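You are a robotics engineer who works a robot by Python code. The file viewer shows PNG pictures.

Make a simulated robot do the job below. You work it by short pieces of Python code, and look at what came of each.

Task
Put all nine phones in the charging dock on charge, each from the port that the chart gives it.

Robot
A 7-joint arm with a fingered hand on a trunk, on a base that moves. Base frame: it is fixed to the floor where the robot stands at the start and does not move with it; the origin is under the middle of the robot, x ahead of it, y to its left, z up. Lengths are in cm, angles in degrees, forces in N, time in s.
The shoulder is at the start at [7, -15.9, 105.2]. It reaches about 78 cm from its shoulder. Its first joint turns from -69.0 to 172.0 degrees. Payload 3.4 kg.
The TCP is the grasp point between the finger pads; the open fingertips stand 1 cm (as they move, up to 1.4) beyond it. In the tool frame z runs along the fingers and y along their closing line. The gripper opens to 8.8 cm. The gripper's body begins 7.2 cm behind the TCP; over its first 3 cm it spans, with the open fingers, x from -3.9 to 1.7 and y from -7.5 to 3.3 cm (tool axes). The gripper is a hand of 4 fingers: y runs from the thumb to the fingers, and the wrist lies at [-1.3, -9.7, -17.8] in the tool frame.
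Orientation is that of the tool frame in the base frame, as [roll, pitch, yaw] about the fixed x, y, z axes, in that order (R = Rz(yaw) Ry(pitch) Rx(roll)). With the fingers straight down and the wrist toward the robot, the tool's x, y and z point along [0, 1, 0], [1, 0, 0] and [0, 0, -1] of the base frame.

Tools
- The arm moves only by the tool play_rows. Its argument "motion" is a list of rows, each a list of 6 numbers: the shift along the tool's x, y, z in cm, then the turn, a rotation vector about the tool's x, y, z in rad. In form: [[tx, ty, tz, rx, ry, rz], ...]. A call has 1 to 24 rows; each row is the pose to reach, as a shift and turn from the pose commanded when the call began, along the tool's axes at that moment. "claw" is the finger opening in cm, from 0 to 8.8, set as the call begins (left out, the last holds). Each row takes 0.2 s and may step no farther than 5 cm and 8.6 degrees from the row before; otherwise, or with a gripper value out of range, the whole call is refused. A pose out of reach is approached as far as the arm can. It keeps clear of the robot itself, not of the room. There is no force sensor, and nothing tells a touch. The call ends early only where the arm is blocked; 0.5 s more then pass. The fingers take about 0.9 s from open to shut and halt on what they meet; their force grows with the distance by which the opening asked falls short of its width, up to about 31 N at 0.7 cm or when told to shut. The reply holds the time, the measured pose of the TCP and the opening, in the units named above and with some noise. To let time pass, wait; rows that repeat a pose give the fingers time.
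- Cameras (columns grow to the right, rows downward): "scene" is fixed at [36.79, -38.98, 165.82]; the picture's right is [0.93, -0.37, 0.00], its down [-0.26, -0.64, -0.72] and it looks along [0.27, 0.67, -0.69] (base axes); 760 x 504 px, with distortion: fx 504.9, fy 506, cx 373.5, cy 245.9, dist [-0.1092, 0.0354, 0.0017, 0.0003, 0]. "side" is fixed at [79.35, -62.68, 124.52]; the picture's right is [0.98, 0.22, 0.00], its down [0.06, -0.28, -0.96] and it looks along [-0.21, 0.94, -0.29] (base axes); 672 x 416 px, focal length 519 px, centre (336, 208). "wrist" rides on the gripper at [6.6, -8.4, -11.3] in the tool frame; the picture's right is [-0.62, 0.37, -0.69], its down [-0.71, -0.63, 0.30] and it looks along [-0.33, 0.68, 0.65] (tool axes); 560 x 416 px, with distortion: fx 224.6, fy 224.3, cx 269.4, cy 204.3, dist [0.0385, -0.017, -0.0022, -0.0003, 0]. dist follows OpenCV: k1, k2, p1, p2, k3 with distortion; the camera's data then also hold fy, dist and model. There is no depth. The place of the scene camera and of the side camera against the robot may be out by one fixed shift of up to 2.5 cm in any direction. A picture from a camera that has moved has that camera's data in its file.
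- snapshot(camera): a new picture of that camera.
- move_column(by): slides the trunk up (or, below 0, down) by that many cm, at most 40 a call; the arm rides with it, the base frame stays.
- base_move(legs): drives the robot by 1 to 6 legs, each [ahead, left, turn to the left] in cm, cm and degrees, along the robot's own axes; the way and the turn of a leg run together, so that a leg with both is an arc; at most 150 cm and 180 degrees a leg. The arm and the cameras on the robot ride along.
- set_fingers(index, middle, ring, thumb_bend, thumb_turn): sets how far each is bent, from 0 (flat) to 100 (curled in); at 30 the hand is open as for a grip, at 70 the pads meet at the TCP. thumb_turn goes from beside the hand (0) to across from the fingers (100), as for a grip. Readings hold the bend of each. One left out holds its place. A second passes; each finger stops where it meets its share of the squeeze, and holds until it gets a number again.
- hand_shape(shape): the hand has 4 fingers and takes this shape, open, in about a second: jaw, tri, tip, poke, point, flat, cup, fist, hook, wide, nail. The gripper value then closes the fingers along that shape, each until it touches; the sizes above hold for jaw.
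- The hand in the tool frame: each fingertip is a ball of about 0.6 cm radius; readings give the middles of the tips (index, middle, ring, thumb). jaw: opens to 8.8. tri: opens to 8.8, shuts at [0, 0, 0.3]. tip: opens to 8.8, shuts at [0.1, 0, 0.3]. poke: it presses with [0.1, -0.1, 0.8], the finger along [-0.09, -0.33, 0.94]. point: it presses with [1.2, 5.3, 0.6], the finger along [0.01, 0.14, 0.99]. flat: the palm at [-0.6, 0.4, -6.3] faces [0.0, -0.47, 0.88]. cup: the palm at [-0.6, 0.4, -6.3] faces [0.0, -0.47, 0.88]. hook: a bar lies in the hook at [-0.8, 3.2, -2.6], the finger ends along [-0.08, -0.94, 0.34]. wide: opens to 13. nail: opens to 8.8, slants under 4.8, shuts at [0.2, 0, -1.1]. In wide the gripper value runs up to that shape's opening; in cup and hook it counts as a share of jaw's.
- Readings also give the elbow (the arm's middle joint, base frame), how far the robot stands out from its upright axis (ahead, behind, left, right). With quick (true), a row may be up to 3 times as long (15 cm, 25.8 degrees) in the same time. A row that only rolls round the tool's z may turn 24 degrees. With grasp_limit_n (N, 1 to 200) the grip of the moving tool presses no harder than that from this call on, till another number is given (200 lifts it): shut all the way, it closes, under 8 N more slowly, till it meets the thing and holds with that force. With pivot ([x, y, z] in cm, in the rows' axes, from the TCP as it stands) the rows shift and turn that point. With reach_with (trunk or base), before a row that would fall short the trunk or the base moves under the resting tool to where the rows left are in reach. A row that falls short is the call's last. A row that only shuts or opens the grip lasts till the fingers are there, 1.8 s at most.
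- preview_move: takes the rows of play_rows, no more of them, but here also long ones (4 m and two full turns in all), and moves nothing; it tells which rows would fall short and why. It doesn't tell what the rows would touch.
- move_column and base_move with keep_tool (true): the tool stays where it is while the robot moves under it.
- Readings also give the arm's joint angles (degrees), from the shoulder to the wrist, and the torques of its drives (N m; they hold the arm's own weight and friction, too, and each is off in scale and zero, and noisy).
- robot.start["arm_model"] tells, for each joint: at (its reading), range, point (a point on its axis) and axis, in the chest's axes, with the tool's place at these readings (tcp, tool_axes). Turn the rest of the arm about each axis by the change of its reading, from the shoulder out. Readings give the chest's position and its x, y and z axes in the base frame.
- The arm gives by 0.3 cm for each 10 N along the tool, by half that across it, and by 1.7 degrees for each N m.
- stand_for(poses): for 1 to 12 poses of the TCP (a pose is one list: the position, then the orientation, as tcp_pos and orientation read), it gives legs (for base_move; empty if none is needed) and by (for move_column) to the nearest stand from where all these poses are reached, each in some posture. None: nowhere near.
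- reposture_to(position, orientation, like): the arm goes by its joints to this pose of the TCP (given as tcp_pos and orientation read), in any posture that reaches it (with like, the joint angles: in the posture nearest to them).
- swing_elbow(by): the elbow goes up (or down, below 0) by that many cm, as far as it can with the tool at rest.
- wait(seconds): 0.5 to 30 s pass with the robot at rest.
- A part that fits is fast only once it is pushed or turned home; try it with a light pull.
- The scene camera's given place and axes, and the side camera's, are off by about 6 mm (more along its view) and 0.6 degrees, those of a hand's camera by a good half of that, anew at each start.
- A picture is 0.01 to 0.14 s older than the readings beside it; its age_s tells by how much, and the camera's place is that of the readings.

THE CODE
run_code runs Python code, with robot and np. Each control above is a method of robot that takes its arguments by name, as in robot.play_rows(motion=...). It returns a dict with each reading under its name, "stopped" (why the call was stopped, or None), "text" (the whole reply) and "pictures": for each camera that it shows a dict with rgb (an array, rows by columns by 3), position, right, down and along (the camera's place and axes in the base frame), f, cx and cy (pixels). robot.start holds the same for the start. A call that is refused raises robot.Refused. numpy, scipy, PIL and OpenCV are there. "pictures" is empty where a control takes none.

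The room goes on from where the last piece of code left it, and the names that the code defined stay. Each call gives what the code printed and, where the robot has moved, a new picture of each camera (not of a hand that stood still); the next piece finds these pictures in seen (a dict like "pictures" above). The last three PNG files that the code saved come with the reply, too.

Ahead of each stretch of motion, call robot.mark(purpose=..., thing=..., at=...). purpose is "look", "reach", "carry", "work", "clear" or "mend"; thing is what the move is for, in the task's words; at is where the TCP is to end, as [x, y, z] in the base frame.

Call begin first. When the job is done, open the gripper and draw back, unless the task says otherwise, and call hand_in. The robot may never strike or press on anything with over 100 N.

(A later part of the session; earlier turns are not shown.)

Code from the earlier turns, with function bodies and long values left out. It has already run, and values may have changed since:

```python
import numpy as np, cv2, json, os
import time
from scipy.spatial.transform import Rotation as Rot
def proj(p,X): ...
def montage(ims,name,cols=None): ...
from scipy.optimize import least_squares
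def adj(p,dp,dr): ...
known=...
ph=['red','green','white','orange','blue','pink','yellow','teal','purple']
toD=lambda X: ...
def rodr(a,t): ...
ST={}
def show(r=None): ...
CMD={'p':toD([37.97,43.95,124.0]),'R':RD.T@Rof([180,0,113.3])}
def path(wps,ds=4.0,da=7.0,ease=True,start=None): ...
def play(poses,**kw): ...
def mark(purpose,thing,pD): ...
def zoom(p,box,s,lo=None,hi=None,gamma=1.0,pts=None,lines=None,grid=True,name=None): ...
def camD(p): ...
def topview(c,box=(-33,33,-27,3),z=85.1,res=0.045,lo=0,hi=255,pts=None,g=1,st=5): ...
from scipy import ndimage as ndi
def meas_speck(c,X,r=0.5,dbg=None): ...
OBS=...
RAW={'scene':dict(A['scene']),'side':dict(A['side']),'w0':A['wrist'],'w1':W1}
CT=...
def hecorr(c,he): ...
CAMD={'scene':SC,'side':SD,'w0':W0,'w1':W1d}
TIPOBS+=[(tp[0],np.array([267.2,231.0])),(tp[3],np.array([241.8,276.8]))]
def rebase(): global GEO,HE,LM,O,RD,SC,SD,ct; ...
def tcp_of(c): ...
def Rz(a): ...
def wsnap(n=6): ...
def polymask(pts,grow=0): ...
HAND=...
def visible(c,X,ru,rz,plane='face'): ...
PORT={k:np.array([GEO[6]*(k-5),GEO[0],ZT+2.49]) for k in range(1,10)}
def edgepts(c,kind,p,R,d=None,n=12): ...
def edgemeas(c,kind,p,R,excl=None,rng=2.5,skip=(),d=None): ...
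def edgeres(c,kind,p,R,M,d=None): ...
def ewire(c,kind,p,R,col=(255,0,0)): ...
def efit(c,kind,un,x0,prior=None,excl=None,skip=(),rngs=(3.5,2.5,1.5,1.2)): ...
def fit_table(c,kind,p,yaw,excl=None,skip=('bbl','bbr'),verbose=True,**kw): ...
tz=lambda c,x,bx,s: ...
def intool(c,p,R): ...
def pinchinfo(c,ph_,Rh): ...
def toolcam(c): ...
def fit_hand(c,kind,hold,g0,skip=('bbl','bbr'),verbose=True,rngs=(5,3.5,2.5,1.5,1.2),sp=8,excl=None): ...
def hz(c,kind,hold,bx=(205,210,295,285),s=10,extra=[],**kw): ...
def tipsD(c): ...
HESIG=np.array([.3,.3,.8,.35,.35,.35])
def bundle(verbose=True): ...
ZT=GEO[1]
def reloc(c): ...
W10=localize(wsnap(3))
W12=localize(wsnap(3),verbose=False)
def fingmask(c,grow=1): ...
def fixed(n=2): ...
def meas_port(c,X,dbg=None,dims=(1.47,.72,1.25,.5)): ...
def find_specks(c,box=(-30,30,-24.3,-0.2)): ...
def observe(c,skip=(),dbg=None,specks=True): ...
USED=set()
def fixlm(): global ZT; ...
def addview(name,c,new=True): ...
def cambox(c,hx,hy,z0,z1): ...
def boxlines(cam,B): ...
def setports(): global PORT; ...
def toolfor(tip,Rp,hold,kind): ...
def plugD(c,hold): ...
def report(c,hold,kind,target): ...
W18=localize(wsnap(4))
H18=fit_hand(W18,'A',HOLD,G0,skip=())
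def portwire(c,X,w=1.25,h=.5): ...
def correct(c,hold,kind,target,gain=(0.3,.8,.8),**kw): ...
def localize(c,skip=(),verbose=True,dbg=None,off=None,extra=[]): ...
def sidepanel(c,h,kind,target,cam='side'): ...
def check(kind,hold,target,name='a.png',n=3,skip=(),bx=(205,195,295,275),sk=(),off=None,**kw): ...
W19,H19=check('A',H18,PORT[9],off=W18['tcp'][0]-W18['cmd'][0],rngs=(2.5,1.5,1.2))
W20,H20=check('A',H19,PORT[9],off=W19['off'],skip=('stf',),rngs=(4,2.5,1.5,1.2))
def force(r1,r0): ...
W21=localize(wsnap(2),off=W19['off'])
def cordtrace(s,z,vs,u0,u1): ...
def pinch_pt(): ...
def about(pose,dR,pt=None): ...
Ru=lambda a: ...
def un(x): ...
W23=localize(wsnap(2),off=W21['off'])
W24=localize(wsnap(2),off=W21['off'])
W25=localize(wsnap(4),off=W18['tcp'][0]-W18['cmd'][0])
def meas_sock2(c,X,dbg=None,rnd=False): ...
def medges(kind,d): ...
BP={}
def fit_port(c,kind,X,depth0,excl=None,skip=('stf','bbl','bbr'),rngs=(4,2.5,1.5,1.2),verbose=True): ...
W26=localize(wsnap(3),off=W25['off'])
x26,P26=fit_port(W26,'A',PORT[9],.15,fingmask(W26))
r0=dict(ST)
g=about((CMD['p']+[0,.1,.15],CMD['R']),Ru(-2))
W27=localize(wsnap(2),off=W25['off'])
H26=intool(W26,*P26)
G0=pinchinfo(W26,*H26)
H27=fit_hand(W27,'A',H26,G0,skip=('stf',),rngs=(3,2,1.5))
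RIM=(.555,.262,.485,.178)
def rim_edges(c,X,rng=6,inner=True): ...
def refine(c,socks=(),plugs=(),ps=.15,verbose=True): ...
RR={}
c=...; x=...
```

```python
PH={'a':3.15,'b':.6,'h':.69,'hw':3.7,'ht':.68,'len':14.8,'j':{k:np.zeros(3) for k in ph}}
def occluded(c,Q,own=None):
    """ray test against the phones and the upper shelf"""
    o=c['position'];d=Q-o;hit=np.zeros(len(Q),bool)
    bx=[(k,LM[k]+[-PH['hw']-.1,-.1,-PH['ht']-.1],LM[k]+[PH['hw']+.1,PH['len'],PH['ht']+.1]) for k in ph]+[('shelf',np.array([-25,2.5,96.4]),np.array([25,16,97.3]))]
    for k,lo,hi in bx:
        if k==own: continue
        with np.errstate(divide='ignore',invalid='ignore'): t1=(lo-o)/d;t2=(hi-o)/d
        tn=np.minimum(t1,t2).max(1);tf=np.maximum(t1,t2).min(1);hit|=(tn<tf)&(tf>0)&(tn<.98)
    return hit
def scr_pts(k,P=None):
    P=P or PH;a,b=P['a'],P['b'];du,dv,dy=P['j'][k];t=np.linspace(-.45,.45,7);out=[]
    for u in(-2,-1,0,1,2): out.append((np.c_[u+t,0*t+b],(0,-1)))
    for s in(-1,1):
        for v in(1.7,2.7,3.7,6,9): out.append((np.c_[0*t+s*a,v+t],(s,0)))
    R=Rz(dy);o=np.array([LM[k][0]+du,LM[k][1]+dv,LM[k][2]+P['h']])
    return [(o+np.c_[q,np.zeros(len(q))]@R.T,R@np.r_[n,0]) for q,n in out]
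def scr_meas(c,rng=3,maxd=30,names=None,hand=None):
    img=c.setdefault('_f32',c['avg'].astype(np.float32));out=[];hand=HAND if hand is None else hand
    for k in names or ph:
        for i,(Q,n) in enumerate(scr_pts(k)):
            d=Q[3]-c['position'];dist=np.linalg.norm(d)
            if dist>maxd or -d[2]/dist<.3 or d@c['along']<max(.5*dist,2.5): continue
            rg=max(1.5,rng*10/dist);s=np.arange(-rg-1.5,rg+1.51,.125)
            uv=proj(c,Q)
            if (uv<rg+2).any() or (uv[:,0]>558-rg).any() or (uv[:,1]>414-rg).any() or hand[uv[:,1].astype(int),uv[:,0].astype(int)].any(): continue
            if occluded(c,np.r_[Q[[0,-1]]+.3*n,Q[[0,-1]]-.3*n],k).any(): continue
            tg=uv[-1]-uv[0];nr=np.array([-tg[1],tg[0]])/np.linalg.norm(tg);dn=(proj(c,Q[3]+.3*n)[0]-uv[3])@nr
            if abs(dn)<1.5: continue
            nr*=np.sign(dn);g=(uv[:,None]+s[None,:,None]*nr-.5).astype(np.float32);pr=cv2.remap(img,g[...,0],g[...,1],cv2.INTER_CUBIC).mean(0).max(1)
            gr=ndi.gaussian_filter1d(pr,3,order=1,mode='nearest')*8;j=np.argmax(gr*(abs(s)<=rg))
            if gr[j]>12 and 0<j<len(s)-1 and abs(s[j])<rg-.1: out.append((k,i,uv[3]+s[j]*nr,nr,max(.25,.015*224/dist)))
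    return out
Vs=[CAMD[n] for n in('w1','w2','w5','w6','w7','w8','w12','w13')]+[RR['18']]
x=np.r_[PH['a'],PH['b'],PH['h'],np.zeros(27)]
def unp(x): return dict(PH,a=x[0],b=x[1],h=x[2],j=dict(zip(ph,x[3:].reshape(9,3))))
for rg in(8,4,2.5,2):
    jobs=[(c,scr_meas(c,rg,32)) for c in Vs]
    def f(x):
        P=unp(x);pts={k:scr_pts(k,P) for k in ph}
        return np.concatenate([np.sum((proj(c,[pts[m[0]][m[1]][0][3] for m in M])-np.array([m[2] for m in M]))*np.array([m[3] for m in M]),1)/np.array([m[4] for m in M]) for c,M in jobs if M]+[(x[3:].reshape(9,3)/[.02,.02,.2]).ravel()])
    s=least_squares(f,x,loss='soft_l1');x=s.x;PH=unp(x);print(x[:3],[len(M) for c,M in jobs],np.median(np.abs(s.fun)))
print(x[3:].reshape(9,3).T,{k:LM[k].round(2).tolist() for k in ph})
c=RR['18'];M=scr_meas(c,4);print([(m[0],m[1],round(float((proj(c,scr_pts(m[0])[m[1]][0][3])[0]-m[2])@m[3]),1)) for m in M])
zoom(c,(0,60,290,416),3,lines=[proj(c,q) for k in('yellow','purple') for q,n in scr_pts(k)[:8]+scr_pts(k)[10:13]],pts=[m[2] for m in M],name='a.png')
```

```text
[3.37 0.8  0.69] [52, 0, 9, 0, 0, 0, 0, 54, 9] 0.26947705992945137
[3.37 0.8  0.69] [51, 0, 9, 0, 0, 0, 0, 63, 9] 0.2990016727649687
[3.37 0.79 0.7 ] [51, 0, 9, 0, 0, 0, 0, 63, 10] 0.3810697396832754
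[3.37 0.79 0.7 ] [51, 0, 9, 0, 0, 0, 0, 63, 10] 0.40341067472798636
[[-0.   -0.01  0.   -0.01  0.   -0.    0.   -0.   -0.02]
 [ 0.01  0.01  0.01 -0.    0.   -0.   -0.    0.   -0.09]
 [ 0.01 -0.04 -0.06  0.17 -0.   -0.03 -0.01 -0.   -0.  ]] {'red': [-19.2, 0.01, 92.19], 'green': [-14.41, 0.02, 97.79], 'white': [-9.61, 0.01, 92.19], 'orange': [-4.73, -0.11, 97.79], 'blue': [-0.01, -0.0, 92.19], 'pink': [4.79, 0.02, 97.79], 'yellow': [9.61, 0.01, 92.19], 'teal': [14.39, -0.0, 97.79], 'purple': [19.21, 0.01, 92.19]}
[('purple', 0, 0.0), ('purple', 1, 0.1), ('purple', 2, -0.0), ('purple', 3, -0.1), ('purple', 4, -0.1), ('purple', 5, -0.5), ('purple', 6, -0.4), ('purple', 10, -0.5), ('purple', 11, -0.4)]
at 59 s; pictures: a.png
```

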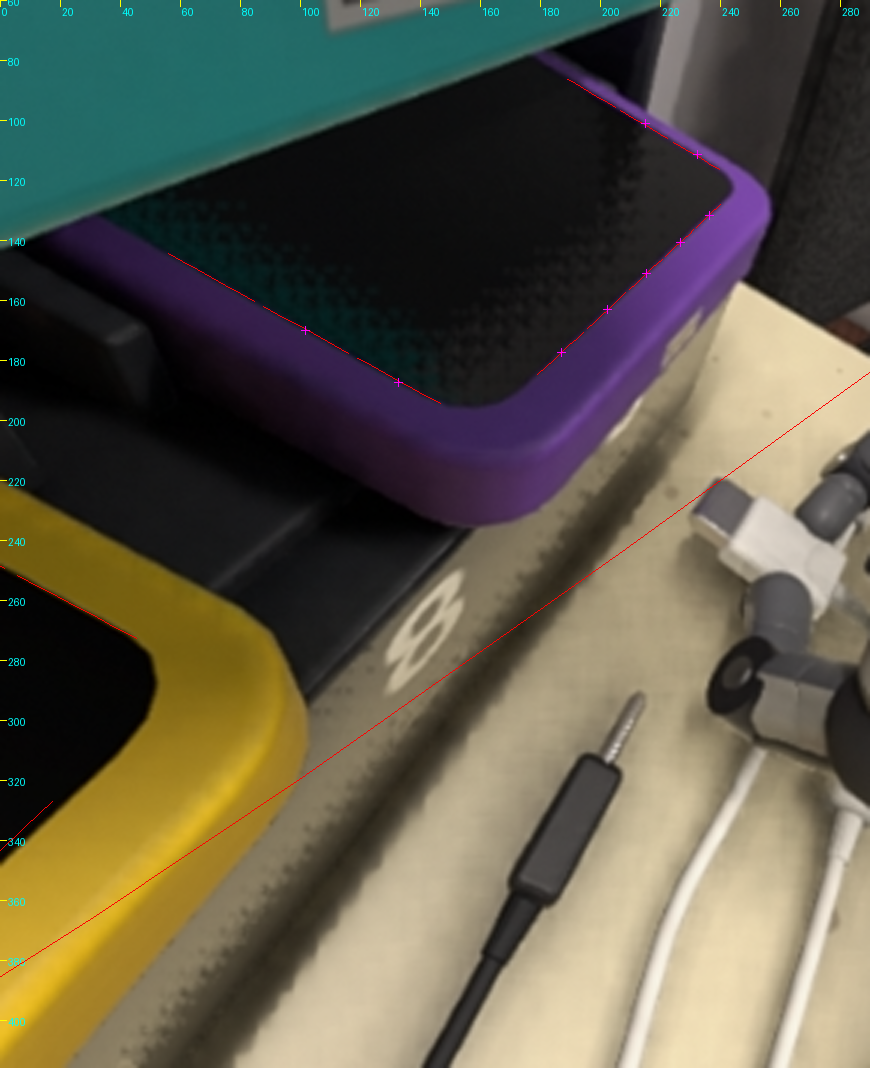

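```python
PH.update(a=3.37,b=.74,h=.68,lip=.04,j={k:np.zeros(3) for k in ph})
def scr_local(P,camrel):
    a,b=P['a'],P['b'];t=np.linspace(-.45,.45,7);out=[]
    for u in(-2,-1,0,1,2): out.append((np.c_[u+t,0*t+b,0*t+P['h']+P['lip']*(camrel[1]<b)],np.array((0,-1,0.))))
    for s in(-1,1):
        for v in(1.8,2.7,3.7,6,9): out.append((np.c_[0*t+s*a,v+t,0*t+P['h']+P['lip']*(s*camrel[0]>a)],np.array((s,0,0.))))
    return out
def scr_pts(k,cam,P=None,L=None):
    P=P or PH;o=(L or LM)[k];R=Rz(P['j'][k][2]);return [(o+q@R.T,R@n) for q,n in scr_local(P,cam-o)]
def scr_meas(c,rng=3,maxd=30,names=None,hand=None):
    img=c.setdefault('_f32',c['avg'].astype(np.float32));out=[];hand=HAND if hand is None else hand
    for k in names or ph:
        for i,(Q,n) in enumerate(scr_pts(k,c['position'])):
            d=Q[3]-c['position'];dist=np.linalg.norm(d)
            if dist>maxd or -d[2]/dist<.3 or d@c['along']<max(.55*dist,2.5): continue
            rg=max(1.5,rng*10/dist);s=np.arange(-rg-1.5,rg+1.51,.125);uv=proj(c,Q)
            if (uv<3).any() or (uv[:,0]>557).any() or (uv[:,1]>413).any() or hand[uv[:,1].astype(int),uv[:,0].astype(int)].any(): continue
            if occluded(c,np.r_[Q[[0,-1]]+.2*n,Q[[0,-1]]-.2*n],k).any(): continue
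            tg=uv[-1]-uv[0];nr=np.array([-tg[1],tg[0]])/np.linalg.norm(tg);dn=(proj(c,Q[3]+.3*n)[0]-uv[3])@nr
            if abs(dn)<1.5: continue
            nr*=np.sign(dn);g=(uv[:,None]+s[None,:,None]*nr-.5).astype(np.float32);pr=cv2.remap(img,g[...,0],g[...,1],cv2.INTER_CUBIC,borderMode=cv2.BORDER_REPLICATE).mean(0).max(1)
            gr=ndi.gaussian_filter1d(pr,3,order=1,mode='nearest')*8;j=np.argmax(gr*(abs(s)<=rg))
            if gr[j]>9 and 0<j<len(s)-1 and abs(s[j])<rg-.1: out.append((k,i,uv[3]+s[j]*nr,nr,max(.3,.02*224/dist)))
    return out
def rim_obs(c,rng=4):
    out=[]
    for k in ph:
        d=LM[k]-c['position'];dist=np.linalg.norm(d)
        if k in('white','pink') or k in USED or dist>9 or d[1]/dist<.25 or d@c['along']<.55*dist or occluded(c,LM[k][None]-[0,.15,0],k)[0]: continue
        out+=[(k,Q-LM[k],uv,n,max(.3,.012*224/dist)) for Q,uv,n in rim_edges(c,LM[k],rng)]
    return out
def bundle(verbose=True):
    global PH
    wv=[v for v in RAW if v[0]=='w'];sp=sorted({o[1] for o in OBS if o[1][0]=='s'});fr=sorted({o[1] for o in OBS if o[1][0] in 'AB' or o[1].startswith('dock')})
    base={v:camD({k:x for k,x in RAW[v].items()}) for v in RAW}
    for b in base.values(): b.pop('avg');b.pop('rgb')
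    EO={v:(scr_meas(CAMD[v],4,26),rim_obs(CAMD[v])) for v in wv}
    P0={'T':np.zeros(3),'sh':np.zeros(3),'scene':np.zeros(6),'side':np.zeros(6),'he':HE.copy(),'g':GEO.copy(),'ds':np.array([LM[k]-[4.8*(i-4),0,GEO[2+i%2]] for i,k in enumerate(ph)]).ravel(),'dd':np.zeros(18),'w':np.zeros(6*len(wv)),
        'sp':np.array([LM[n][:2] for n in sp]).ravel(),'fr':np.array([LM[n] for n in fr]).ravel(),'ph':np.array([PH[k] for k in('a','b','h','lip')]),'yaw':np.zeros(9),'po':np.array([0,-2.16])}
    ks=list(P0);ix=np.cumsum([0]+[len(P0[k]) for k in ks]);un=lambda x:{k:x[ix[i]:ix[i+1]] for i,k in enumerate(ks)}
    def model(P):
        vf,zt,zl,zu,zd,pp,pd=P['g'];L={};ds=P['ds'].reshape(9,3);dd=P['dd'].reshape(9,2)
        for i,k in enumerate(ph): L[k]=np.array([pp*(i-4),0,zu if i%2 else zl])+ds[i];L['d%d'%(i+1)]=np.array([pd*(i-4)+dd[i,0],vf,zd+dd[i,1]]);L['p%d'%(i+1)]=np.array([pd*(i-4)+P['po'][0],vf,zd+P['po'][1]])
        for n,q in zip(sp,P['sp'].reshape(-1,2)): L[n]=np.r_[q,zt]
        for n,q in zip(fr,P['fr'].reshape(-1,3)): L[n]=q
        C={n:adj(base[n],P['sh']+P[n][:3],P[n][3:]) for n in('scene','side')}
        for n,w in zip(wv,P['w'].reshape(-1,6)): C[n]=adj(hecorr(base[n],P['he']),w[:3],w[3:])
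        return L,C,rodr([0,0,1],np.radians(P['T'][2])),np.r_[P['T'][:2],0]
    phof=lambda P:dict(PH,**dict(zip(('a','b','h','lip'),P['ph'])),j={k:np.array([0,0,y]) for k,y in zip(ph,P['yaw'])})
    byv={v:[o for o in OBS if o[0]==v] for v in RAW}
    SV=[2-0 for _ in range(0)];vv=(1.8,2.7,3.7,6,9)
    def eres(v,P,L,C,Rm,tm):
        M,Rr=EO[v]
        if not(M or Rr): return np.zeros(0)
        a,b,h,lip=P['ph'];X=[]
        for k,i,*_ in M:
            rel=CAMD[v]['position']-LM[k];s=-1 if i<10 else 1;y=np.radians(P['yaw'][ph.index(k)])
            q=(i-2,b,h+lip*(rel[1]<b)) if i<5 else (s*a,vv[i%5],h+lip*(s*rel[0]>a));X.append(L[k]+[q[0]-y*q[1],q[1]+y*q[0],q[2]])
        X+=[L[k]+q for k,q,*_ in Rr];A_=M+Rr
        return np.sum((proj(C[v],np.array(X)@Rm.T+tm)-np.array([m[2] for m in A_]))*np.array([m[3] for m in A_]),1)/np.array([m[4] for m in A_])
    def res(x):
        P=un(x);L,C,Rm,tm=model(P);r=[]
        for v,os_ in byv.items():
            if os_: r.append(((proj(C[v],np.array([L[o[1]] for o in os_])@Rm.T+tm)-np.array([o[2] for o in os_]))/np.array([o[3] for o in os_])[:,None]).ravel())
        r+=[eres(v,P,L,C,Rm,tm) for v in wv]
        for n,Xk,uv in known: r.append((proj(C[n],toD(Xk))[0]-uv)/1.2)
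        ct=hecorr(CT,P['he'])
        for Xt,uv in TIPOBS: r.append((proj(ct,Xt)[0]-uv)/.6)
        s6=np.array([.5]*3+[.5]*3)
        r+=[P['sh']/1.5,P['scene']/s6,P['side']/s6,P['he']/HESIG,(P['ds'].reshape(9,3)/[.04,.1,.01]).ravel(),(P['dd'].reshape(9,2)/[.05,.08]).ravel(),(P['w'].reshape(-1,6)/[.11,.11,.11,.07,.07,.07]).ravel(),(P['g'][5:]-[4.8,5])/.003,P['yaw']/.2]
        vf,zt=P['g'][:2]
        r.append((L['dockBL']-[-L['dockBR'][0],vf,zt])/.05);r.append((L['dockBR'][1:]-[vf,zt])/.05)
        for c_ in 'AB':
            zs=np.array([L[n][2] for n in fr if n[0]==c_]);r.append((zs-zs.mean())/.06)
        return np.concatenate(r)
    s=least_squares(res,np.concatenate([P0[k] for k in ks]),loss='soft_l1',f_scale=1.5,x_scale='jac',max_nfev=14);P=un(s.x);L,C,Rm,tm=model(P);PH=phof(P)
    sd_=un(np.sqrt(np.diag(np.linalg.pinv(s.jac.T@s.jac))))
    if verbose:
        for k in ('T','he','g','ph','po'): print(k,np.round(P[k],3).tolist(),'+-',sd_[k])
        print('ds',P['ds'].reshape(9,3).T,'yaw',P['yaw'],'w rms',np.sqrt((P['w'].reshape(-1,6)**2).mean(0)))
        for v,os_ in byv.items():
            if not os_: continue
            e=proj(C[v],np.array([L[o[1]] for o in os_])@Rm.T+tm)-np.array([o[2] for o in os_]);ee=eres(v,P,L,C,Rm,tm) if v in wv else []
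            print(v,np.sqrt((e**2).mean()).round(2),len(ee),np.round(np.sqrt(np.mean(np.square(ee))),1) if len(ee) else '',[(o[1],x.round(1).tolist()) for o,x in zip(os_,e) if np.abs(x).max()>2.5*o[3]] or '',end='; ')
    return P,L,C,Rm,tm
def fixlm():
    global ZT,PORT
    ZT=GEO[1];PORT={k:LM['p%d'%k] for k in range(1,10)}
for v in [v for v in RAW if v[0]=='w']:
    c=CAMD[v]
    for k,X in PORT.items():
        d=c['position']-X;n=np.linalg.norm(d)
        if -d[1]/n>.3 and n<33 and visible(c,X,.9,.5):
            m=meas_port(c,X)
            if m[2]>.83: OBS.append((v,'p%d'%k,m[0],.25))
def addview(name,c,new=True):
    RAW[name]=c['raw'];CAMD[name]=c;OBS[:]=[o for o in OBS if o[0]!=name]
    for n,uv,sg in c['obs']: OBS.append((name,n,uv,sg))
    for uv,X,s in (find_specks(c) if new else []):
        if any(n[0]=='s' and np.linalg.norm(LM[n]-X)<.4 for n in LM): continue
        n='s%d'%(1+max(int(k[1:]) for k in LM if k[0]=='s'));LM[n]=X;OBS.append((name,n,uv,.25));print(n,X[:2],round(s),end='; ')
addview('w18',RR['18'],False)
LM['s40']=np.array([22.05,-.45,ZT])
for v in('w15','w16','w17','w18'):
    m=meas_speck(CAMD[v],LM['s40'],.3);print(v,m[1],m[2])
    if m[2]>5: OBS.append((v,'s40',m[0],.4))
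t0=time.time();rebase();fixlm();print(time.time()-t0)
```

```text
w15 [21.91 -0.44 84.91] 11.353729
w16 [21.91 -0.45 84.91] 10.983704
w17 [21.91 -0.46 84.91] 11.218109
w18 [21.92 -0.41 84.91] 7.112816
T [-0.008, 0.007, 0.015] +- [0.08 0.06 0.13]
he [0.019, -0.039, 0.644, 0.61, -0.139, -0.196] +- [0.05 0.04 0.09 0.08 0.08 0.09]
g [0.686, 84.897, 92.195, 97.794, 89.617, 4.8, 4.999] +- [0.04 0.1  0.09 0.09 0.1  0.   0.  ]
ph [3.387, 0.718, 0.715, 0.025] +- [0.01 0.03 0.03 0.03]
po [0.008, -2.149] +- [0.02 0.03]
ds [[-0.   -0.01 -0.01  0.07 -0.   -0.    0.01  0.02 -0.03]
 [ 0.01  0.01 -0.   -0.13 -0.    0.02  0.02  0.01  0.  ]
 [-0.   -0.   -0.    0.    0.    0.   -0.    0.    0.  ]] yaw [ 0.02 -0.   -0.    0.03 -0.    0.    0.   -0.   -0.01] w rms [0.05 0.07 0.07 0.02 0.03 0.02]
scene 0.24 0  ; side 0.26 0  ; w0 0.22 0  ; w1 0.14 17 0.3 ; w2 0.08 0  ; w3 0.07 0  ; w5 0.05 0  ; w6 0.05 0  ; w7 0.04 0  ; w8 0.06 0  ; w13 0.07 11 0.2 ; w15 0.11 2 0.2 ; w16 0.49 0  [('s25', [-1.0, -1.2])]; w17 0.09 0  ; w12 0.06 0  ; w18 0.08 16 0.4 ; 19.66863203048706
at 59 s; pictures: none, as the robot has not moved
```

```python
def localize(c,skip=(),verbose=True,dbg=None,off=None,extra=[],ps=.15):
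    c0=c;lite={k:v for k,v in c0.items() if k in('position','right','down','along','f','fy','cx','cy','dist')};x=np.zeros(6)
    if off is not None: x[:3]=(c['cmd'][0]+off-tcp_of(c)[0])*.5
    x0=x[:3].copy();c=adj(c0,x[:3],x[3:]);ob=[]
    for it,rg in enumerate((9,4,2.5)):
        if it!=1: ob=[o for o in observe(c,skip,dbg if it else None) if not(o[0] in ph and np.linalg.norm(LM[o[0]]-c['position'])<9 and o[0] not in('white','pink'))]+[(n,np.array(uv,float),sg) for n,uv,sg in extra]
        M=scr_meas(c,rg,26);E=[(scr_pts(m[0],c['position'])[m[1]][0][3],)+m[2:] for m in M]
        Rr=rim_obs(c,2*rg) if it else [];E+=[(LM[m[0]]+m[1],)+m[2:] for m in Rr]
        X=np.array([LM[o[0]] for o in ob]).reshape(-1,3);uv=np.array([o[1] for o in ob]).reshape(-1,2);sg=np.array([max(o[2],.012*224/np.linalg.norm(LM[o[0]]-c['position'])) for o in ob]).reshape(-1,1)
        EX,Eu,En,Es=[np.array([e[i] for e in E]) for i in range(4)]
        def f(x):
            q=adj(lite,x[:3],x[3:]);r=[(x[:3]-x0)/ps,x[3:]/.07]
            if len(X): r.append(((proj(q,X)-uv)/sg).ravel())
            if E: r.append(((proj(q,EX)-Eu)*En).sum(1)/Es)
            return np.concatenate(r)
        s=least_squares(f,x,loss='soft_l1');s=least_squares(f,s.x,loss='cauchy',f_scale=1.5);x=s.x;c=adj(c0,x[:3],x[3:])
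    e=np.linalg.norm(proj(c,X)-uv,axis=1) if len(X) else [];sd_=np.sqrt(np.diag(np.linalg.inv(s.jac.T@s.jac)));ee=np.abs(f(x)[6+2*len(X):])
    c['obs']=[o for o,a in zip(ob,e) if a<4*o[2]];c['tcp']=tcp_of(c);c['off']=c['tcp'][0]-c['cmd'][0];c['sd']=sd_[:3]
    if verbose: print('loc +-',sd_[:3],'pts %d/%d'%(len(c['obs']),len(ob)),'edges %d/%d'%((ee<2.5).sum(),len(ee)),'| tcp',c['tcp'][0],'off',c['off'],np.degrees(Rot.from_matrix(c['tcp'][1]@c['cmd'][1].T).as_rotvec()))
    return c
def reloc(c,verbose=False): return localize(hecorr(camD(c['raw']),HE)|{k:c[k] for k in('raw','st','cmd')},verbose=verbose)
for n,c,h in [('18',W18,H18),('19',W19,H19),('20',W20,H19),('21',W21,H19),('23',W23,None),('24',W24,None),('25',W25,None),('26',W26,H26),('27',W27,H27)]:
    print(n,end=' ');RR[n]=c=reloc(c,True)
    if h is not None: report(c,h,'A',PORT[9])
    if n in('23','24','25'): fit_port(c,'A',PORT[9],.05,fingmask(c),rngs=(5,3,1.5))
```

```text
18 loc +- [0.01 0.01 0.01] pts 3/3 edges 16/16 | tcp [20.26 -3.41 86.57] off [-0.07 -0.05 -0.21] [-0.1   0.16  0.11]
tip-target [ 0.33 -1.89  0.08] roll,pitch(down+),yaw [ 5.54 -5.97 -5.46]
19 loc +- [0.15 0.15 0.15] pts 0/0 edges 0/0 | tcp [20.11 -2.04 86.64] off [-0.1  -0.12 -0.14] [0.04 0.06 0.06]
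tip-target [ 0.03 -0.47 -0.04] roll,pitch(down+),yaw [ 4.51 -1.13 -1.55]
20 loc +- [0.15 0.15 0.15] pts 0/0 edges 0/0 | tcp [20.16 -1.26 86.62] off [-0.03 -0.19 -0.16] [0.06 0.05 0.03]
tip-target [ 0.08  0.31 -0.06] roll,pitch(down+),yaw [ 4.5  -1.15 -1.57]
21 loc +- [0.15 0.15 0.15] pts 0/0 edges 0/0 | tcp [20.17 -0.64 86.57] off [-0.02 -0.27 -0.22] [-0.06 -0.03  0.08]
tip-target [ 0.08  0.93 -0.12] roll,pitch(down+),yaw [ 4.42 -1.03 -1.52]
23 loc +- [0.15 0.15 0.15] pts 0/0 edges 0/0 | tcp [19.98 -0.31 86.8 ] off [-0.21 -0.11 -0.07] [0.11 0.34 0.21]
depth,du,dz,roll,pitch,yaw [ 0.19 -0.19 -0.    1.52  3.07  0.33] +- [0.02 0.03 0.03 1.27 2.72 1.97] rms 0.51 9
24 loc +- [0.15 0.15 0.15] pts 0/0 edges 0/0 | tcp [20.07 -0.25 86.75] off [-0.12 -0.05 -0.12] [-0.02  0.4   0.24]
depth,du,dz,roll,pitch,yaw [ 0.1  -0.02 -0.    1.71 -9.    1.37] +- [0.02 0.03 0.03 1.43 3.13 2.17] rms 0.31 10
25 loc +- [0.02 0.01 0.01] pts 0/0 edges 17/17 | tcp [19.91 -1.55 86.77] off [-0.28 -0.1  -0.05] [0.05 0.38 0.24]
depth,du,dz,roll,pitch,yaw [ 0.02 -0.08 -0.01 -0.99 -5.6  -0.18] +- [0.01 0.03 0.03 1.19 1.45 1.15] rms 0.63 15
26 loc +- [0.01 0.01 0.01] pts 0/0 edges 19/19 | tcp [20.06 -1.5  86.21] off [-0.23 -0.2  -0.14] [0.02 0.34 0.25]
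tip-target [-0.17  0.01 -0.03] roll,pitch(down+),yaw [ 0.12 -3.93  0.94]
27 loc +- [0.03 0.01 0.01] pts 0/0 edges 12/12 | tcp [20.26 -1.26 86.4 ] off [-0.03 -0.43 -0.08] [0.21 0.04 0.24]
tip-target [-0.31  0.07  0.07] roll,pitch(down+),yaw [-3.   -0.78  8.05]
at 59 s; pictures: none, as the robot has not moved
```

```python
def occluded(c,Q,own=None):
    o=c['position'];d=Q-o;hit=np.zeros(len(Q),bool);dep=d@c['along']
    bx=[(k,LM[k]+[-4.1,-.05,-.75],LM[k]+[4.1,PH['len'],.78]) for k in ph]+[('shelf',np.array([-25,2.5,96.4]),np.array([25,16,97.3]))]
    for k,lo,hi in bx:
        if k==own: continue
        with np.errstate(divide='ignore',invalid='ignore'): t1=(lo-o)/d;t2=(hi-o)/d
        tn=np.minimum(t1,t2).max(1);tf=np.maximum(t1,t2).min(1);hit|=(tn<tf)&(tf*dep>1.75)&(tn<.98)
    return hit
for n,c,h in [('19',W19,H19),('20',W20,H19),('24',W24,None)]:
    print(n,end=' ');RR[n]=c=reloc(c,True)
    if h is not None: report(c,h,'A',PORT[9])
mark('mend','USB plug into port 9',CMD['p']+[0,-.8,0])
play(path([(CMD['p']+[.1,-.8,0],CMD['R'])],ds=.4));show()
W28,H28=check('A',H26,PORT[9],n=4)
```

```text
19 loc +- [0.04 0.03 0.14] pts 0/0 edges 4/4 | tcp [20.11 -2.1  86.63] off [-0.1  -0.18 -0.15] [0.04 0.06 0.06]
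tip-target [ 0.03 -0.53 -0.05] roll,pitch(down+),yaw [ 4.51 -1.12 -1.54]
20 loc +- [0.04 0.15 0.15] pts 0/0 edges 3/3 | tcp [20.16 -1.26 86.62] off [-0.03 -0.19 -0.17] [0.06 0.05 0.04]
tip-target [ 0.07  0.31 -0.06] roll,pitch(down+),yaw [ 4.5  -1.15 -1.57]
24 loc +- [0.15 0.15 0.15] pts 0/0 edges 0/0 | tcp [20.07 -0.25 86.75] off [-0.12 -0.05 -0.12] [-0.02  0.4   0.24]
t 60.1 tcpD [20.24 -1.6  86.5 ] ori [176.6, -27.6, 25.0] open 1.13 stopped None 
 q [104.2, 46.5, 31.5, 77.8, 53.2, 53.6, -23.0] tau [13.68, -1.39, 3.19, -2.56, -0.38, 0.28, -0.2] 
 tips [[0.29, 1.04, -1.1], [-0.68, -0.2, -4.86], [-2.09, -0.4, -5.5], [0.18, -1.32, -1.18]] bend [74.0, 100.0, 100.0, 50.0, 100.0] elbow [ 14.04 -33.53 120.29] chest [7.5, 18.55, 117.56]
loc +- [0.01 0.01 0.01] pts 0/0 edges 20/20 | tcp [20.25 -1.73 86.34] off [-0.15 -0.08 -0.15] [0.21 0.03 0.2 ]
in hand d [ 0.06  0.05 -0.04 -1.77  1.41  2.34] +- [0.01 0.04 0.05 1.17 1.72 1.3 ] rms 0.37 17 tip [ 2.47 -0.2   0.04]
tip-target [-0.08 -0.22 -0.03] roll,pitch(down+),yaw [-2.   -0.66  3.21]
at 60 s; pictures: scene, wrist, side, a.png
```

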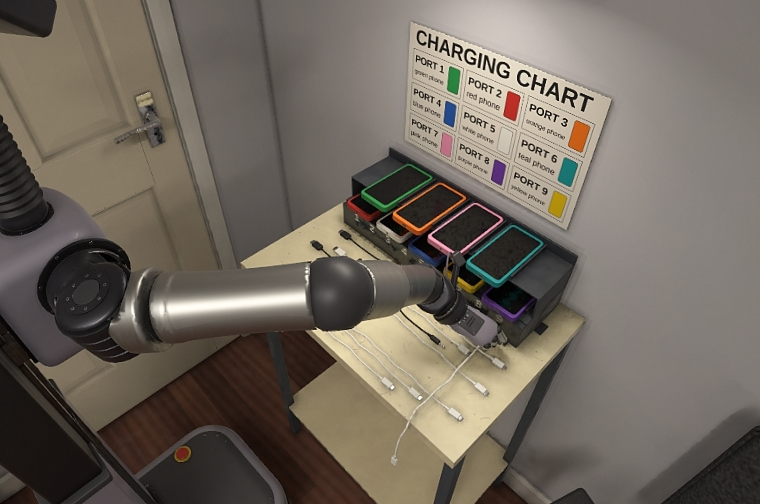

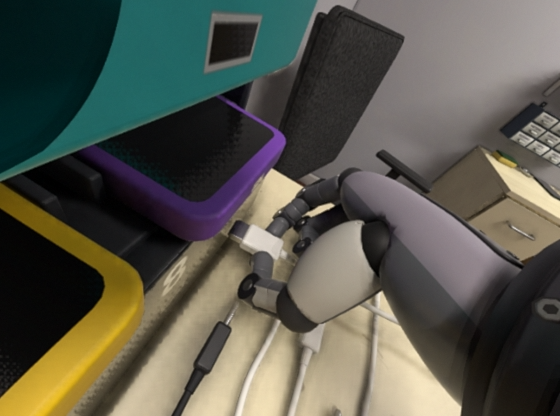

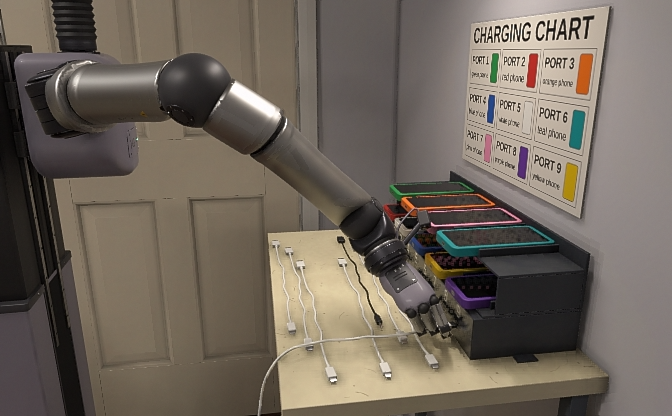

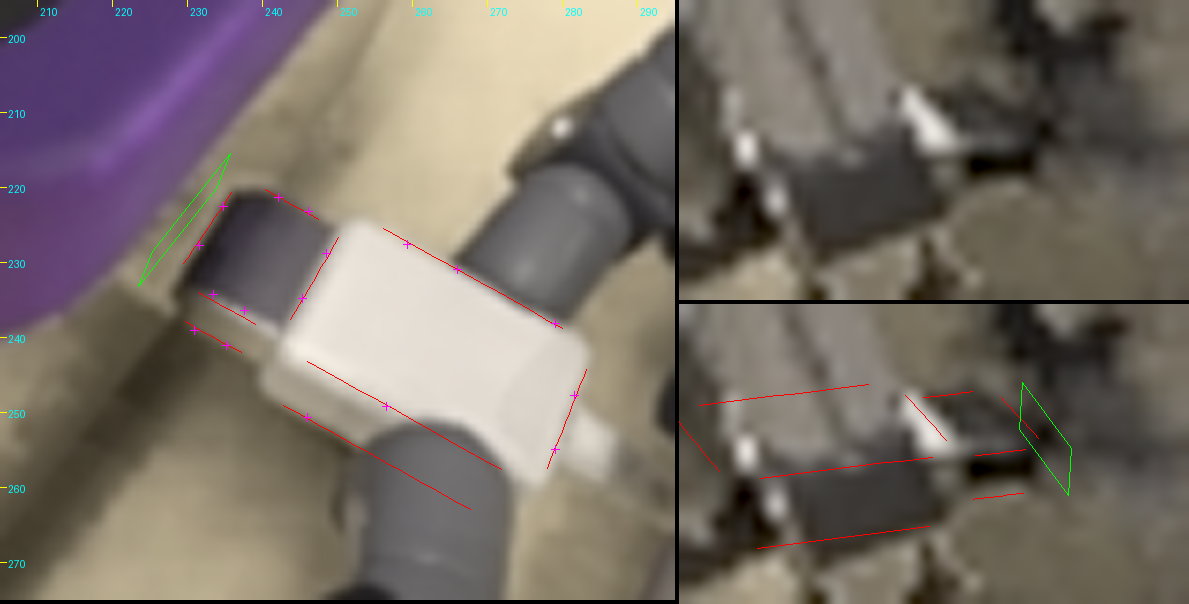

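```python
g=correct(W28,H28,'A',PORT[9]+[0.01,0.0,0.01],(0.5,.8,1.2))
play(path([g],ds=.3,da=2));show();print(force(ST,W28['st']))
W29,H29=check('A',H28,PORT[9],n=4,rngs=(2.5,1.5,1.2))
```

```text
t 61.1 tcpD [20.32 -1.44 86.56] ori [177.7, -26.6, 20.5] open 1.11 stopped None 
 q [103.3, 44.8, 32.8, 75.1, 58.4, 55.8, -24.3] tau [13.35, -2.16, 3.68, -3.33, -0.39, 0.26, -0.18] 
 tips [[0.29, 1.04, -1.1], [-0.68, -0.2, -4.86], [-2.09, -0.4, -5.5], [0.18, -1.32, -1.18]] bend [74.0, 100.0, 100.0, 50.0, 100.0] elbow [ 13.44 -32.99 120.04] chest [7.51, 18.56, 117.55]
[ 0.5   1.47 -0.55]
loc +- [0.03 0.15 0.15] pts 0/0 edges 2/2 | tcp [20.22 -1.46 86.43] off [-0.11  0.01 -0.11] [-0.18  0.02  0.15]
in hand d [ 0.03  0.   -0.06 -0.42  0.13  1.7 ] +- [0.01 0.02 0.04 0.95 2.29 1.57] rms 0.39 15 tip [ 2.5  -0.32  0.03]
tip-target [-0.07  0.11  0.04] roll,pitch(down+),yaw [-1.41  0.43  1.  ]
at 61 s; pictures: scene, wrist, side, a.png
```

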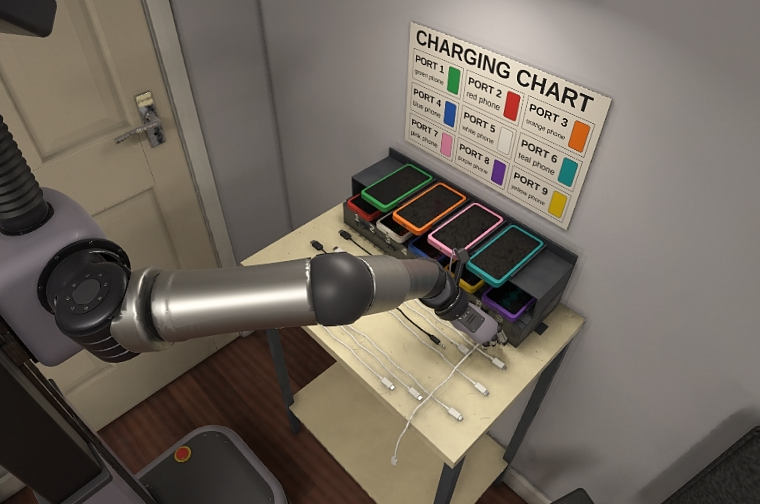

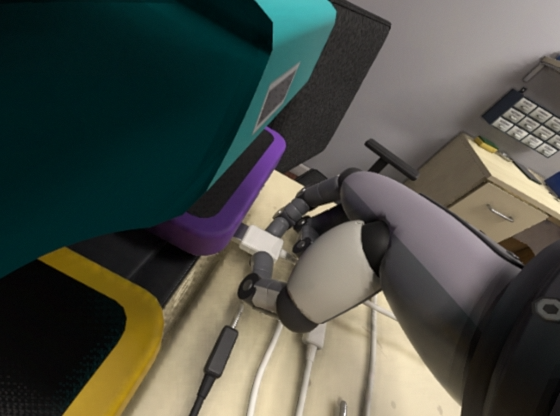

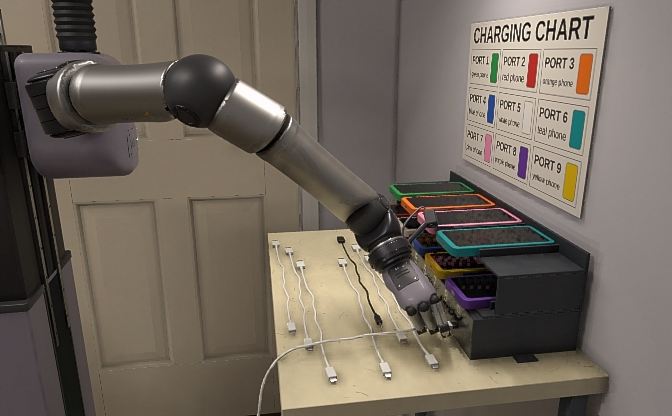

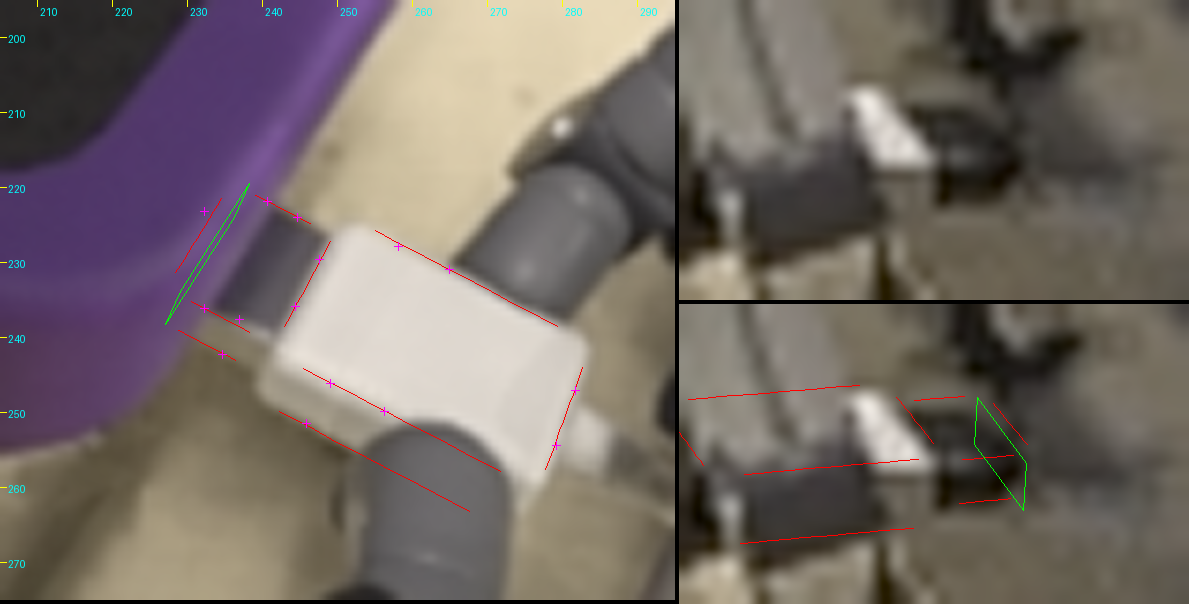

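```python
PCOL={'red':(200,45,35),'green':(50,170,80),'white':(215,210,200),'orange':(235,110,30),'blue':(50,85,175),'pink':(235,140,180),'yellow':(200,160,20),'teal':(35,160,155),'purple':(105,50,150)}
def scr2(c,rng=3,maxd=26):
    img=c.setdefault('_f32',c['avg'].astype(np.float32));out=[];a,b=PH['a'],PH['b'];t=np.linspace(-.28,.28,5)
    for k in ph:
        rel=c['position']-LM[k]
        if np.linalg.norm(rel)>maxd+8: continue
        segs=[(np.c_[u+t,0*t+b,0*t+PH['h']+PH['lip']*(rel[1]<b)],np.array((0,-1,0.))) for u in(-2.5,-1.8,-.9,0,.9,1.8,2.5)]+[(np.c_[0*t+s*a,v+t,0*t+PH['h']+PH['lip']*(s*rel[0]>a)],np.array((s,0,0.))) for s in(-1,1) for v in(1.6,2.2,2.9,3.8,6,9)]
        for q,n in segs:
            Q=q+LM[k];d=Q[2]-c['position'];dist=np.linalg.norm(d)
            if dist>maxd or -d[2]/dist<.25 or d@c['along']<max(.55*dist,2.5): continue
            rg=max(1.5,rng*10/dist);s=np.arange(-rg-3,rg+3.01,.125);uv=proj(c,Q)
            if (uv<3).any() or (uv[:,0]>557).any() or (uv[:,1]>413).any() or HAND[uv[:,1].astype(int),uv[:,0].astype(int)].any(): continue
            if dist>13 and occluded(c,np.r_[Q[[0,-1]]+.2*n,Q[[0,-1]]-.2*n],k).any(): continue
            tg=uv[-1]-uv[0];nr=np.array([-tg[1],tg[0]])/np.linalg.norm(tg);dn=(proj(c,Q[2]+.3*n)[0]-uv[2])@nr
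            if abs(dn)<1.5: continue
            nr*=np.sign(dn);g=(uv[:,None]+s[None,:,None]*nr-.5).astype(np.float32);pc=cv2.remap(img,g[...,0],g[...,1],cv2.INTER_CUBIC,borderMode=cv2.BORDER_REPLICATE).mean(0);pr=pc.max(1)
            gr=ndi.gaussian_filter1d(pr,3,order=1,mode='nearest')*8;j=np.argmax(gr*(abs(s)<=rg))
            if gr[j]<9 or abs(s[j])>rg-.1: continue
            o,i=pc[j+16],pc[j-16];w=np.array(PCOL[k])
            if o@w/np.linalg.norm(o)/np.linalg.norm(w)<.975 or i.max()>.72*o.max() or (k!='white' and i.max()-i.min()>.45*(o.max()-o.min())): continue
            out.append((Q[2],uv[2]+s[j]*nr,nr,max(.3,.02*224/dist)))
    return out
def localize(c,skip=(),verbose=True,dbg=None,off=None,extra=[],ps=.15):
    c0=c;lite={k:v for k,v in c0.items() if k in('position','right','down','along','f','fy','cx','cy','dist')};x=np.zeros(6)
    if off is not None: x[:3]=(c['cmd'][0]+off-tcp_of(c)[0])*.5
    x0=x[:3].copy();c=adj(c0,x[:3],x[3:]);ob=[]
    for it,rg in enumerate((9,4,2.5)):
        if it!=1: ob=[o for o in observe(c,skip,dbg if it else None) if not(o[0] in ph and (o[0] in USED or np.linalg.norm(LM[o[0]]-c['position'])<9 and o[0] not in('white','pink')))]+[(n,np.array(uv,float),sg) for n,uv,sg in extra]
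        E=scr2(c,rg);Rr=rim_obs(c,2*rg) if it and len(E)>5 else [];E+=[(LM[m[0]]+m[1],)+m[2:] for m in Rr]
        X=np.array([LM[o[0]] for o in ob]).reshape(-1,3);uv=np.array([o[1] for o in ob]).reshape(-1,2);sg=np.array([max(o[2],.012*224/np.linalg.norm(LM[o[0]]-c['position'])) for o in ob]).reshape(-1,1)
        EX,Eu,En,Es=[np.array([e[i] for e in E]) for i in range(4)]
        def f(x):
            q=adj(lite,x[:3],x[3:]);r=[(x[:3]-x0)/ps,x[3:]/.07]
            if len(X): r.append(((proj(q,X)-uv)/sg).ravel())
            if E: r.append(((proj(q,EX)-Eu)*En).sum(1)/Es)
            return np.concatenate(r)
        s=least_squares(f,x,loss='soft_l1');s=least_squares(f,s.x,loss='cauchy',f_scale=1.5);x=s.x;c=adj(c0,x[:3],x[3:])
    e=np.linalg.norm(proj(c,X)-uv,axis=1) if len(X) else [];sd_=np.sqrt(np.diag(np.linalg.inv(s.jac.T@s.jac)));ee=np.abs(f(x)[6+2*len(X):])
    c['obs']=[o for o,a in zip(ob,e) if a<4*o[2]];c['tcp']=tcp_of(c);c['off']=c['tcp'][0]-c['cmd'][0];c['sd']=sd_[:3];c['E']=E
    if verbose: print('loc +-',sd_[:3],'pts %d/%d'%(len(c['obs']),len(ob)),'edges %d/%d'%((ee<2.5).sum(),len(ee)),'| tcp',c['tcp'][0],'off',c['off'],np.degrees(Rot.from_matrix(c['tcp'][1]@c['cmd'][1].T).as_rotvec()))
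    return c
for n,c,h in [('19',W19,H19),('20',W20,H19),('21',W21,H19),('28',W28,H28),('29',W29,H29)]:
    print(n,end=' ');RR[n]=c=reloc(c,True);report(c,h,'A',PORT[9])
W29=RR['29']
```

```text
19 loc +- [0.04 0.03 0.14] pts 0/0 edges 8/8 | tcp [20.12 -2.1  86.63] off [-0.09 -0.18 -0.15] [0.04 0.05 0.09]
tip-target [ 0.03 -0.52 -0.05] roll,pitch(down+),yaw [ 4.5  -1.12 -1.52]
20 loc +- [0.04 0.02 0.15] pts 0/0 edges 5/5 | tcp [20.16 -1.37 86.62] off [-0.03 -0.3  -0.17] [0.06 0.05 0.04]
tip-target [ 0.07  0.21 -0.06] roll,pitch(down+),yaw [ 4.5  -1.15 -1.57]
21 loc +- [0.04 0.02 0.15] pts 0/0 edges 5/5 | tcp [20.22 -0.71 86.59] off [ 0.03 -0.34 -0.2 ] [-0.06 -0.03  0.08]
tip-target [ 0.13  0.86 -0.1 ] roll,pitch(down+),yaw [ 4.42 -1.03 -1.52]
28 loc +- [0.01 0.01 0.01] pts 0/0 edges 27/27 | tcp [20.25 -1.73 86.34] off [-0.14 -0.08 -0.15] [0.2  0.02 0.22]
tip-target [-0.08 -0.22 -0.03] roll,pitch(down+),yaw [-2.   -0.65  3.23]
29 loc +- [0.03 0.03 0.16] pts 0/0 edges 11/11 | tcp [20.22 -1.59 86.41] off [-0.1  -0.12 -0.14] [-0.18  0.02  0.17]
tip-target [-0.06 -0.02  0.02] roll,pitch(down+),yaw [-1.42  0.43  1.03]
at 61 s; pictures: none, as the robot has not moved
```

```python
mark('work','USB plug into port 9',CMD['p']+[0,1.1,0])
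p=CMD['p'];R=CMD['R']
play([(p+[.1,0,0],R),(p+[.1,.12,0],R),(p+[.09,.28,0],R),(p+[.08,.42,0],R)]);show();print(force(ST,W28['st']))
W30,H30=check('A',H29,PORT[9],n=2,rngs=(3,2,1.2),skip=('stf',))
```

```text
t 62.4 tcpD [20.22 -1.23 86.76] ori [177.5, -26.6, 20.6] open 1.11 stopped None 
 q [102.6, 44.2, 33.1, 73.6, 59.1, 55.3, -25.1] tau [15.63, -2.81, 4.22, -3.57, -0.83, -0.19, -0.04] 
 tips [[0.29, 1.04, -1.1], [-0.68, -0.2, -4.86], [-2.15, -0.28, -5.46], [0.18, -1.32, -1.18]] bend [74.0, 100.0, 100.0, 50.0, 100.0] elbow [ 13.35 -32.61 119.86] chest [7.36, 18.44, 117.59]
[-0.04  4.26  1.04]
loc +- [0.03 0.03 0.15] pts 0/0 edges 4/4 | tcp [20.33 -1.28 86.47] off [-0.07 -0.24 -0.08] [-0.12 -0.13  0.12]
in hand d [ 0.13  0.   -0.08 -3.43  4.53  0.66] +- [0.03 0.02 0.09 2.74 6.35 2.81] rms 0.32 8 tip [ 2.32 -0.34  0.14]
tip-target [ 0.03  0.18 -0.1 ] roll,pitch(down+),yaw [-4.98  4.93  1.38]
at 62 s; pictures: scene, wrist, side, a.png
```

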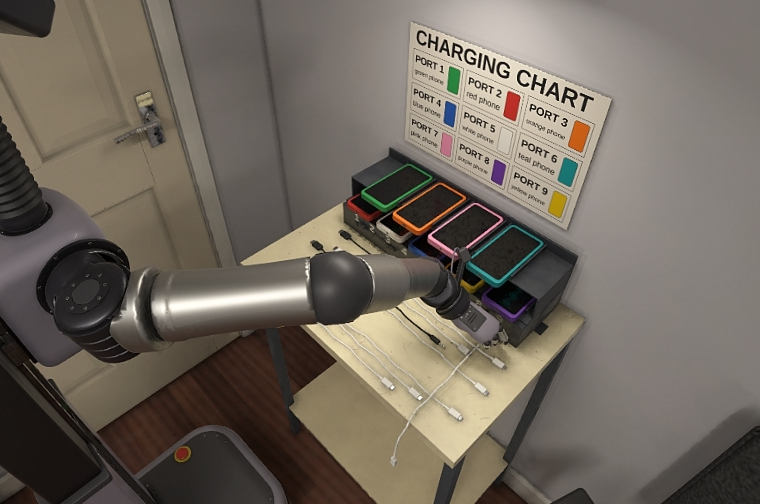

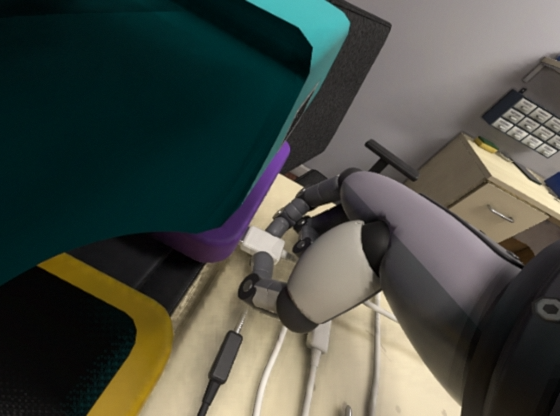

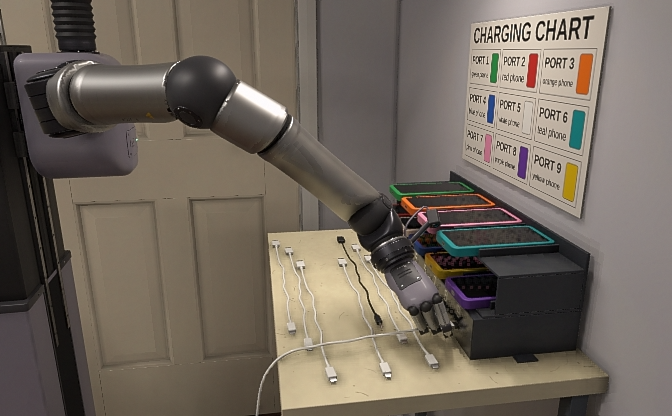

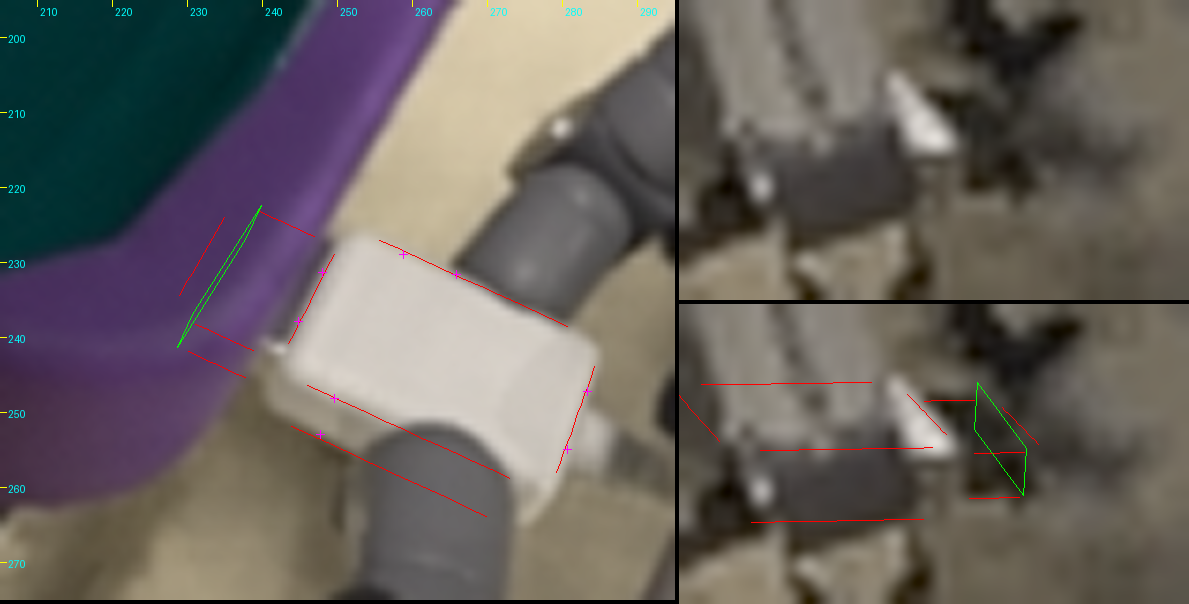

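```python
g=about((CMD['p'],CMD['R']),Ru(3))
p,R=g
play([(p+[-.03,.13,-.03],R),(p+[-.06,.27,-.05],R),(p+[-.08,.42,-.06],R)]);show();print(force(ST,W28['st']))
W31,H31=check('A',H30,PORT[9],n=2,rngs=(3,2,1.2),skip=('stf',))
```

```text
t 63.5 tcpD [20.28 -1.   86.65] ori [177.7, -29.7, 20.3] open 1.14 stopped None 
 q [102.4, 44.5, 32.8, 74.7, 55.4, 54.6, -20.1] tau [15.46, -3.79, 5.28, -4.09, -0.94, -0.7, -0.1] 
 tips [[0.29, 1.04, -1.1], [-0.68, -0.2, -4.86], [-2.15, -0.28, -5.46], [0.18, -1.32, -1.18]] bend [74.0, 100.0, 100.0, 50.0, 100.0] elbow [ 13.27 -32.74 119.7 ] chest [7.33, 18.4, 117.59]
[ 0.01  8.57 -1.39]
loc +- [0.01 0.01 0.03] pts 0/0 edges 12/12 | tcp [20.26 -1.03 86.43] off [-0.06 -0.47 -0.07] [ 0.01 -0.13  0.03]
in hand d [ 0.19  0.   -0.08 -0.69  0.9  -1.38] +- [0.02 0.02 0.04 1.59 3.46 2.14] rms 0.27 10 tip [ 2.25 -0.28  0.14]
tip-target [ 0.02  0.32 -0.05] roll,pitch(down+),yaw [-5.78  2.57 -0.17]
at 63 s; pictures: scene, wrist, side, a.png
```

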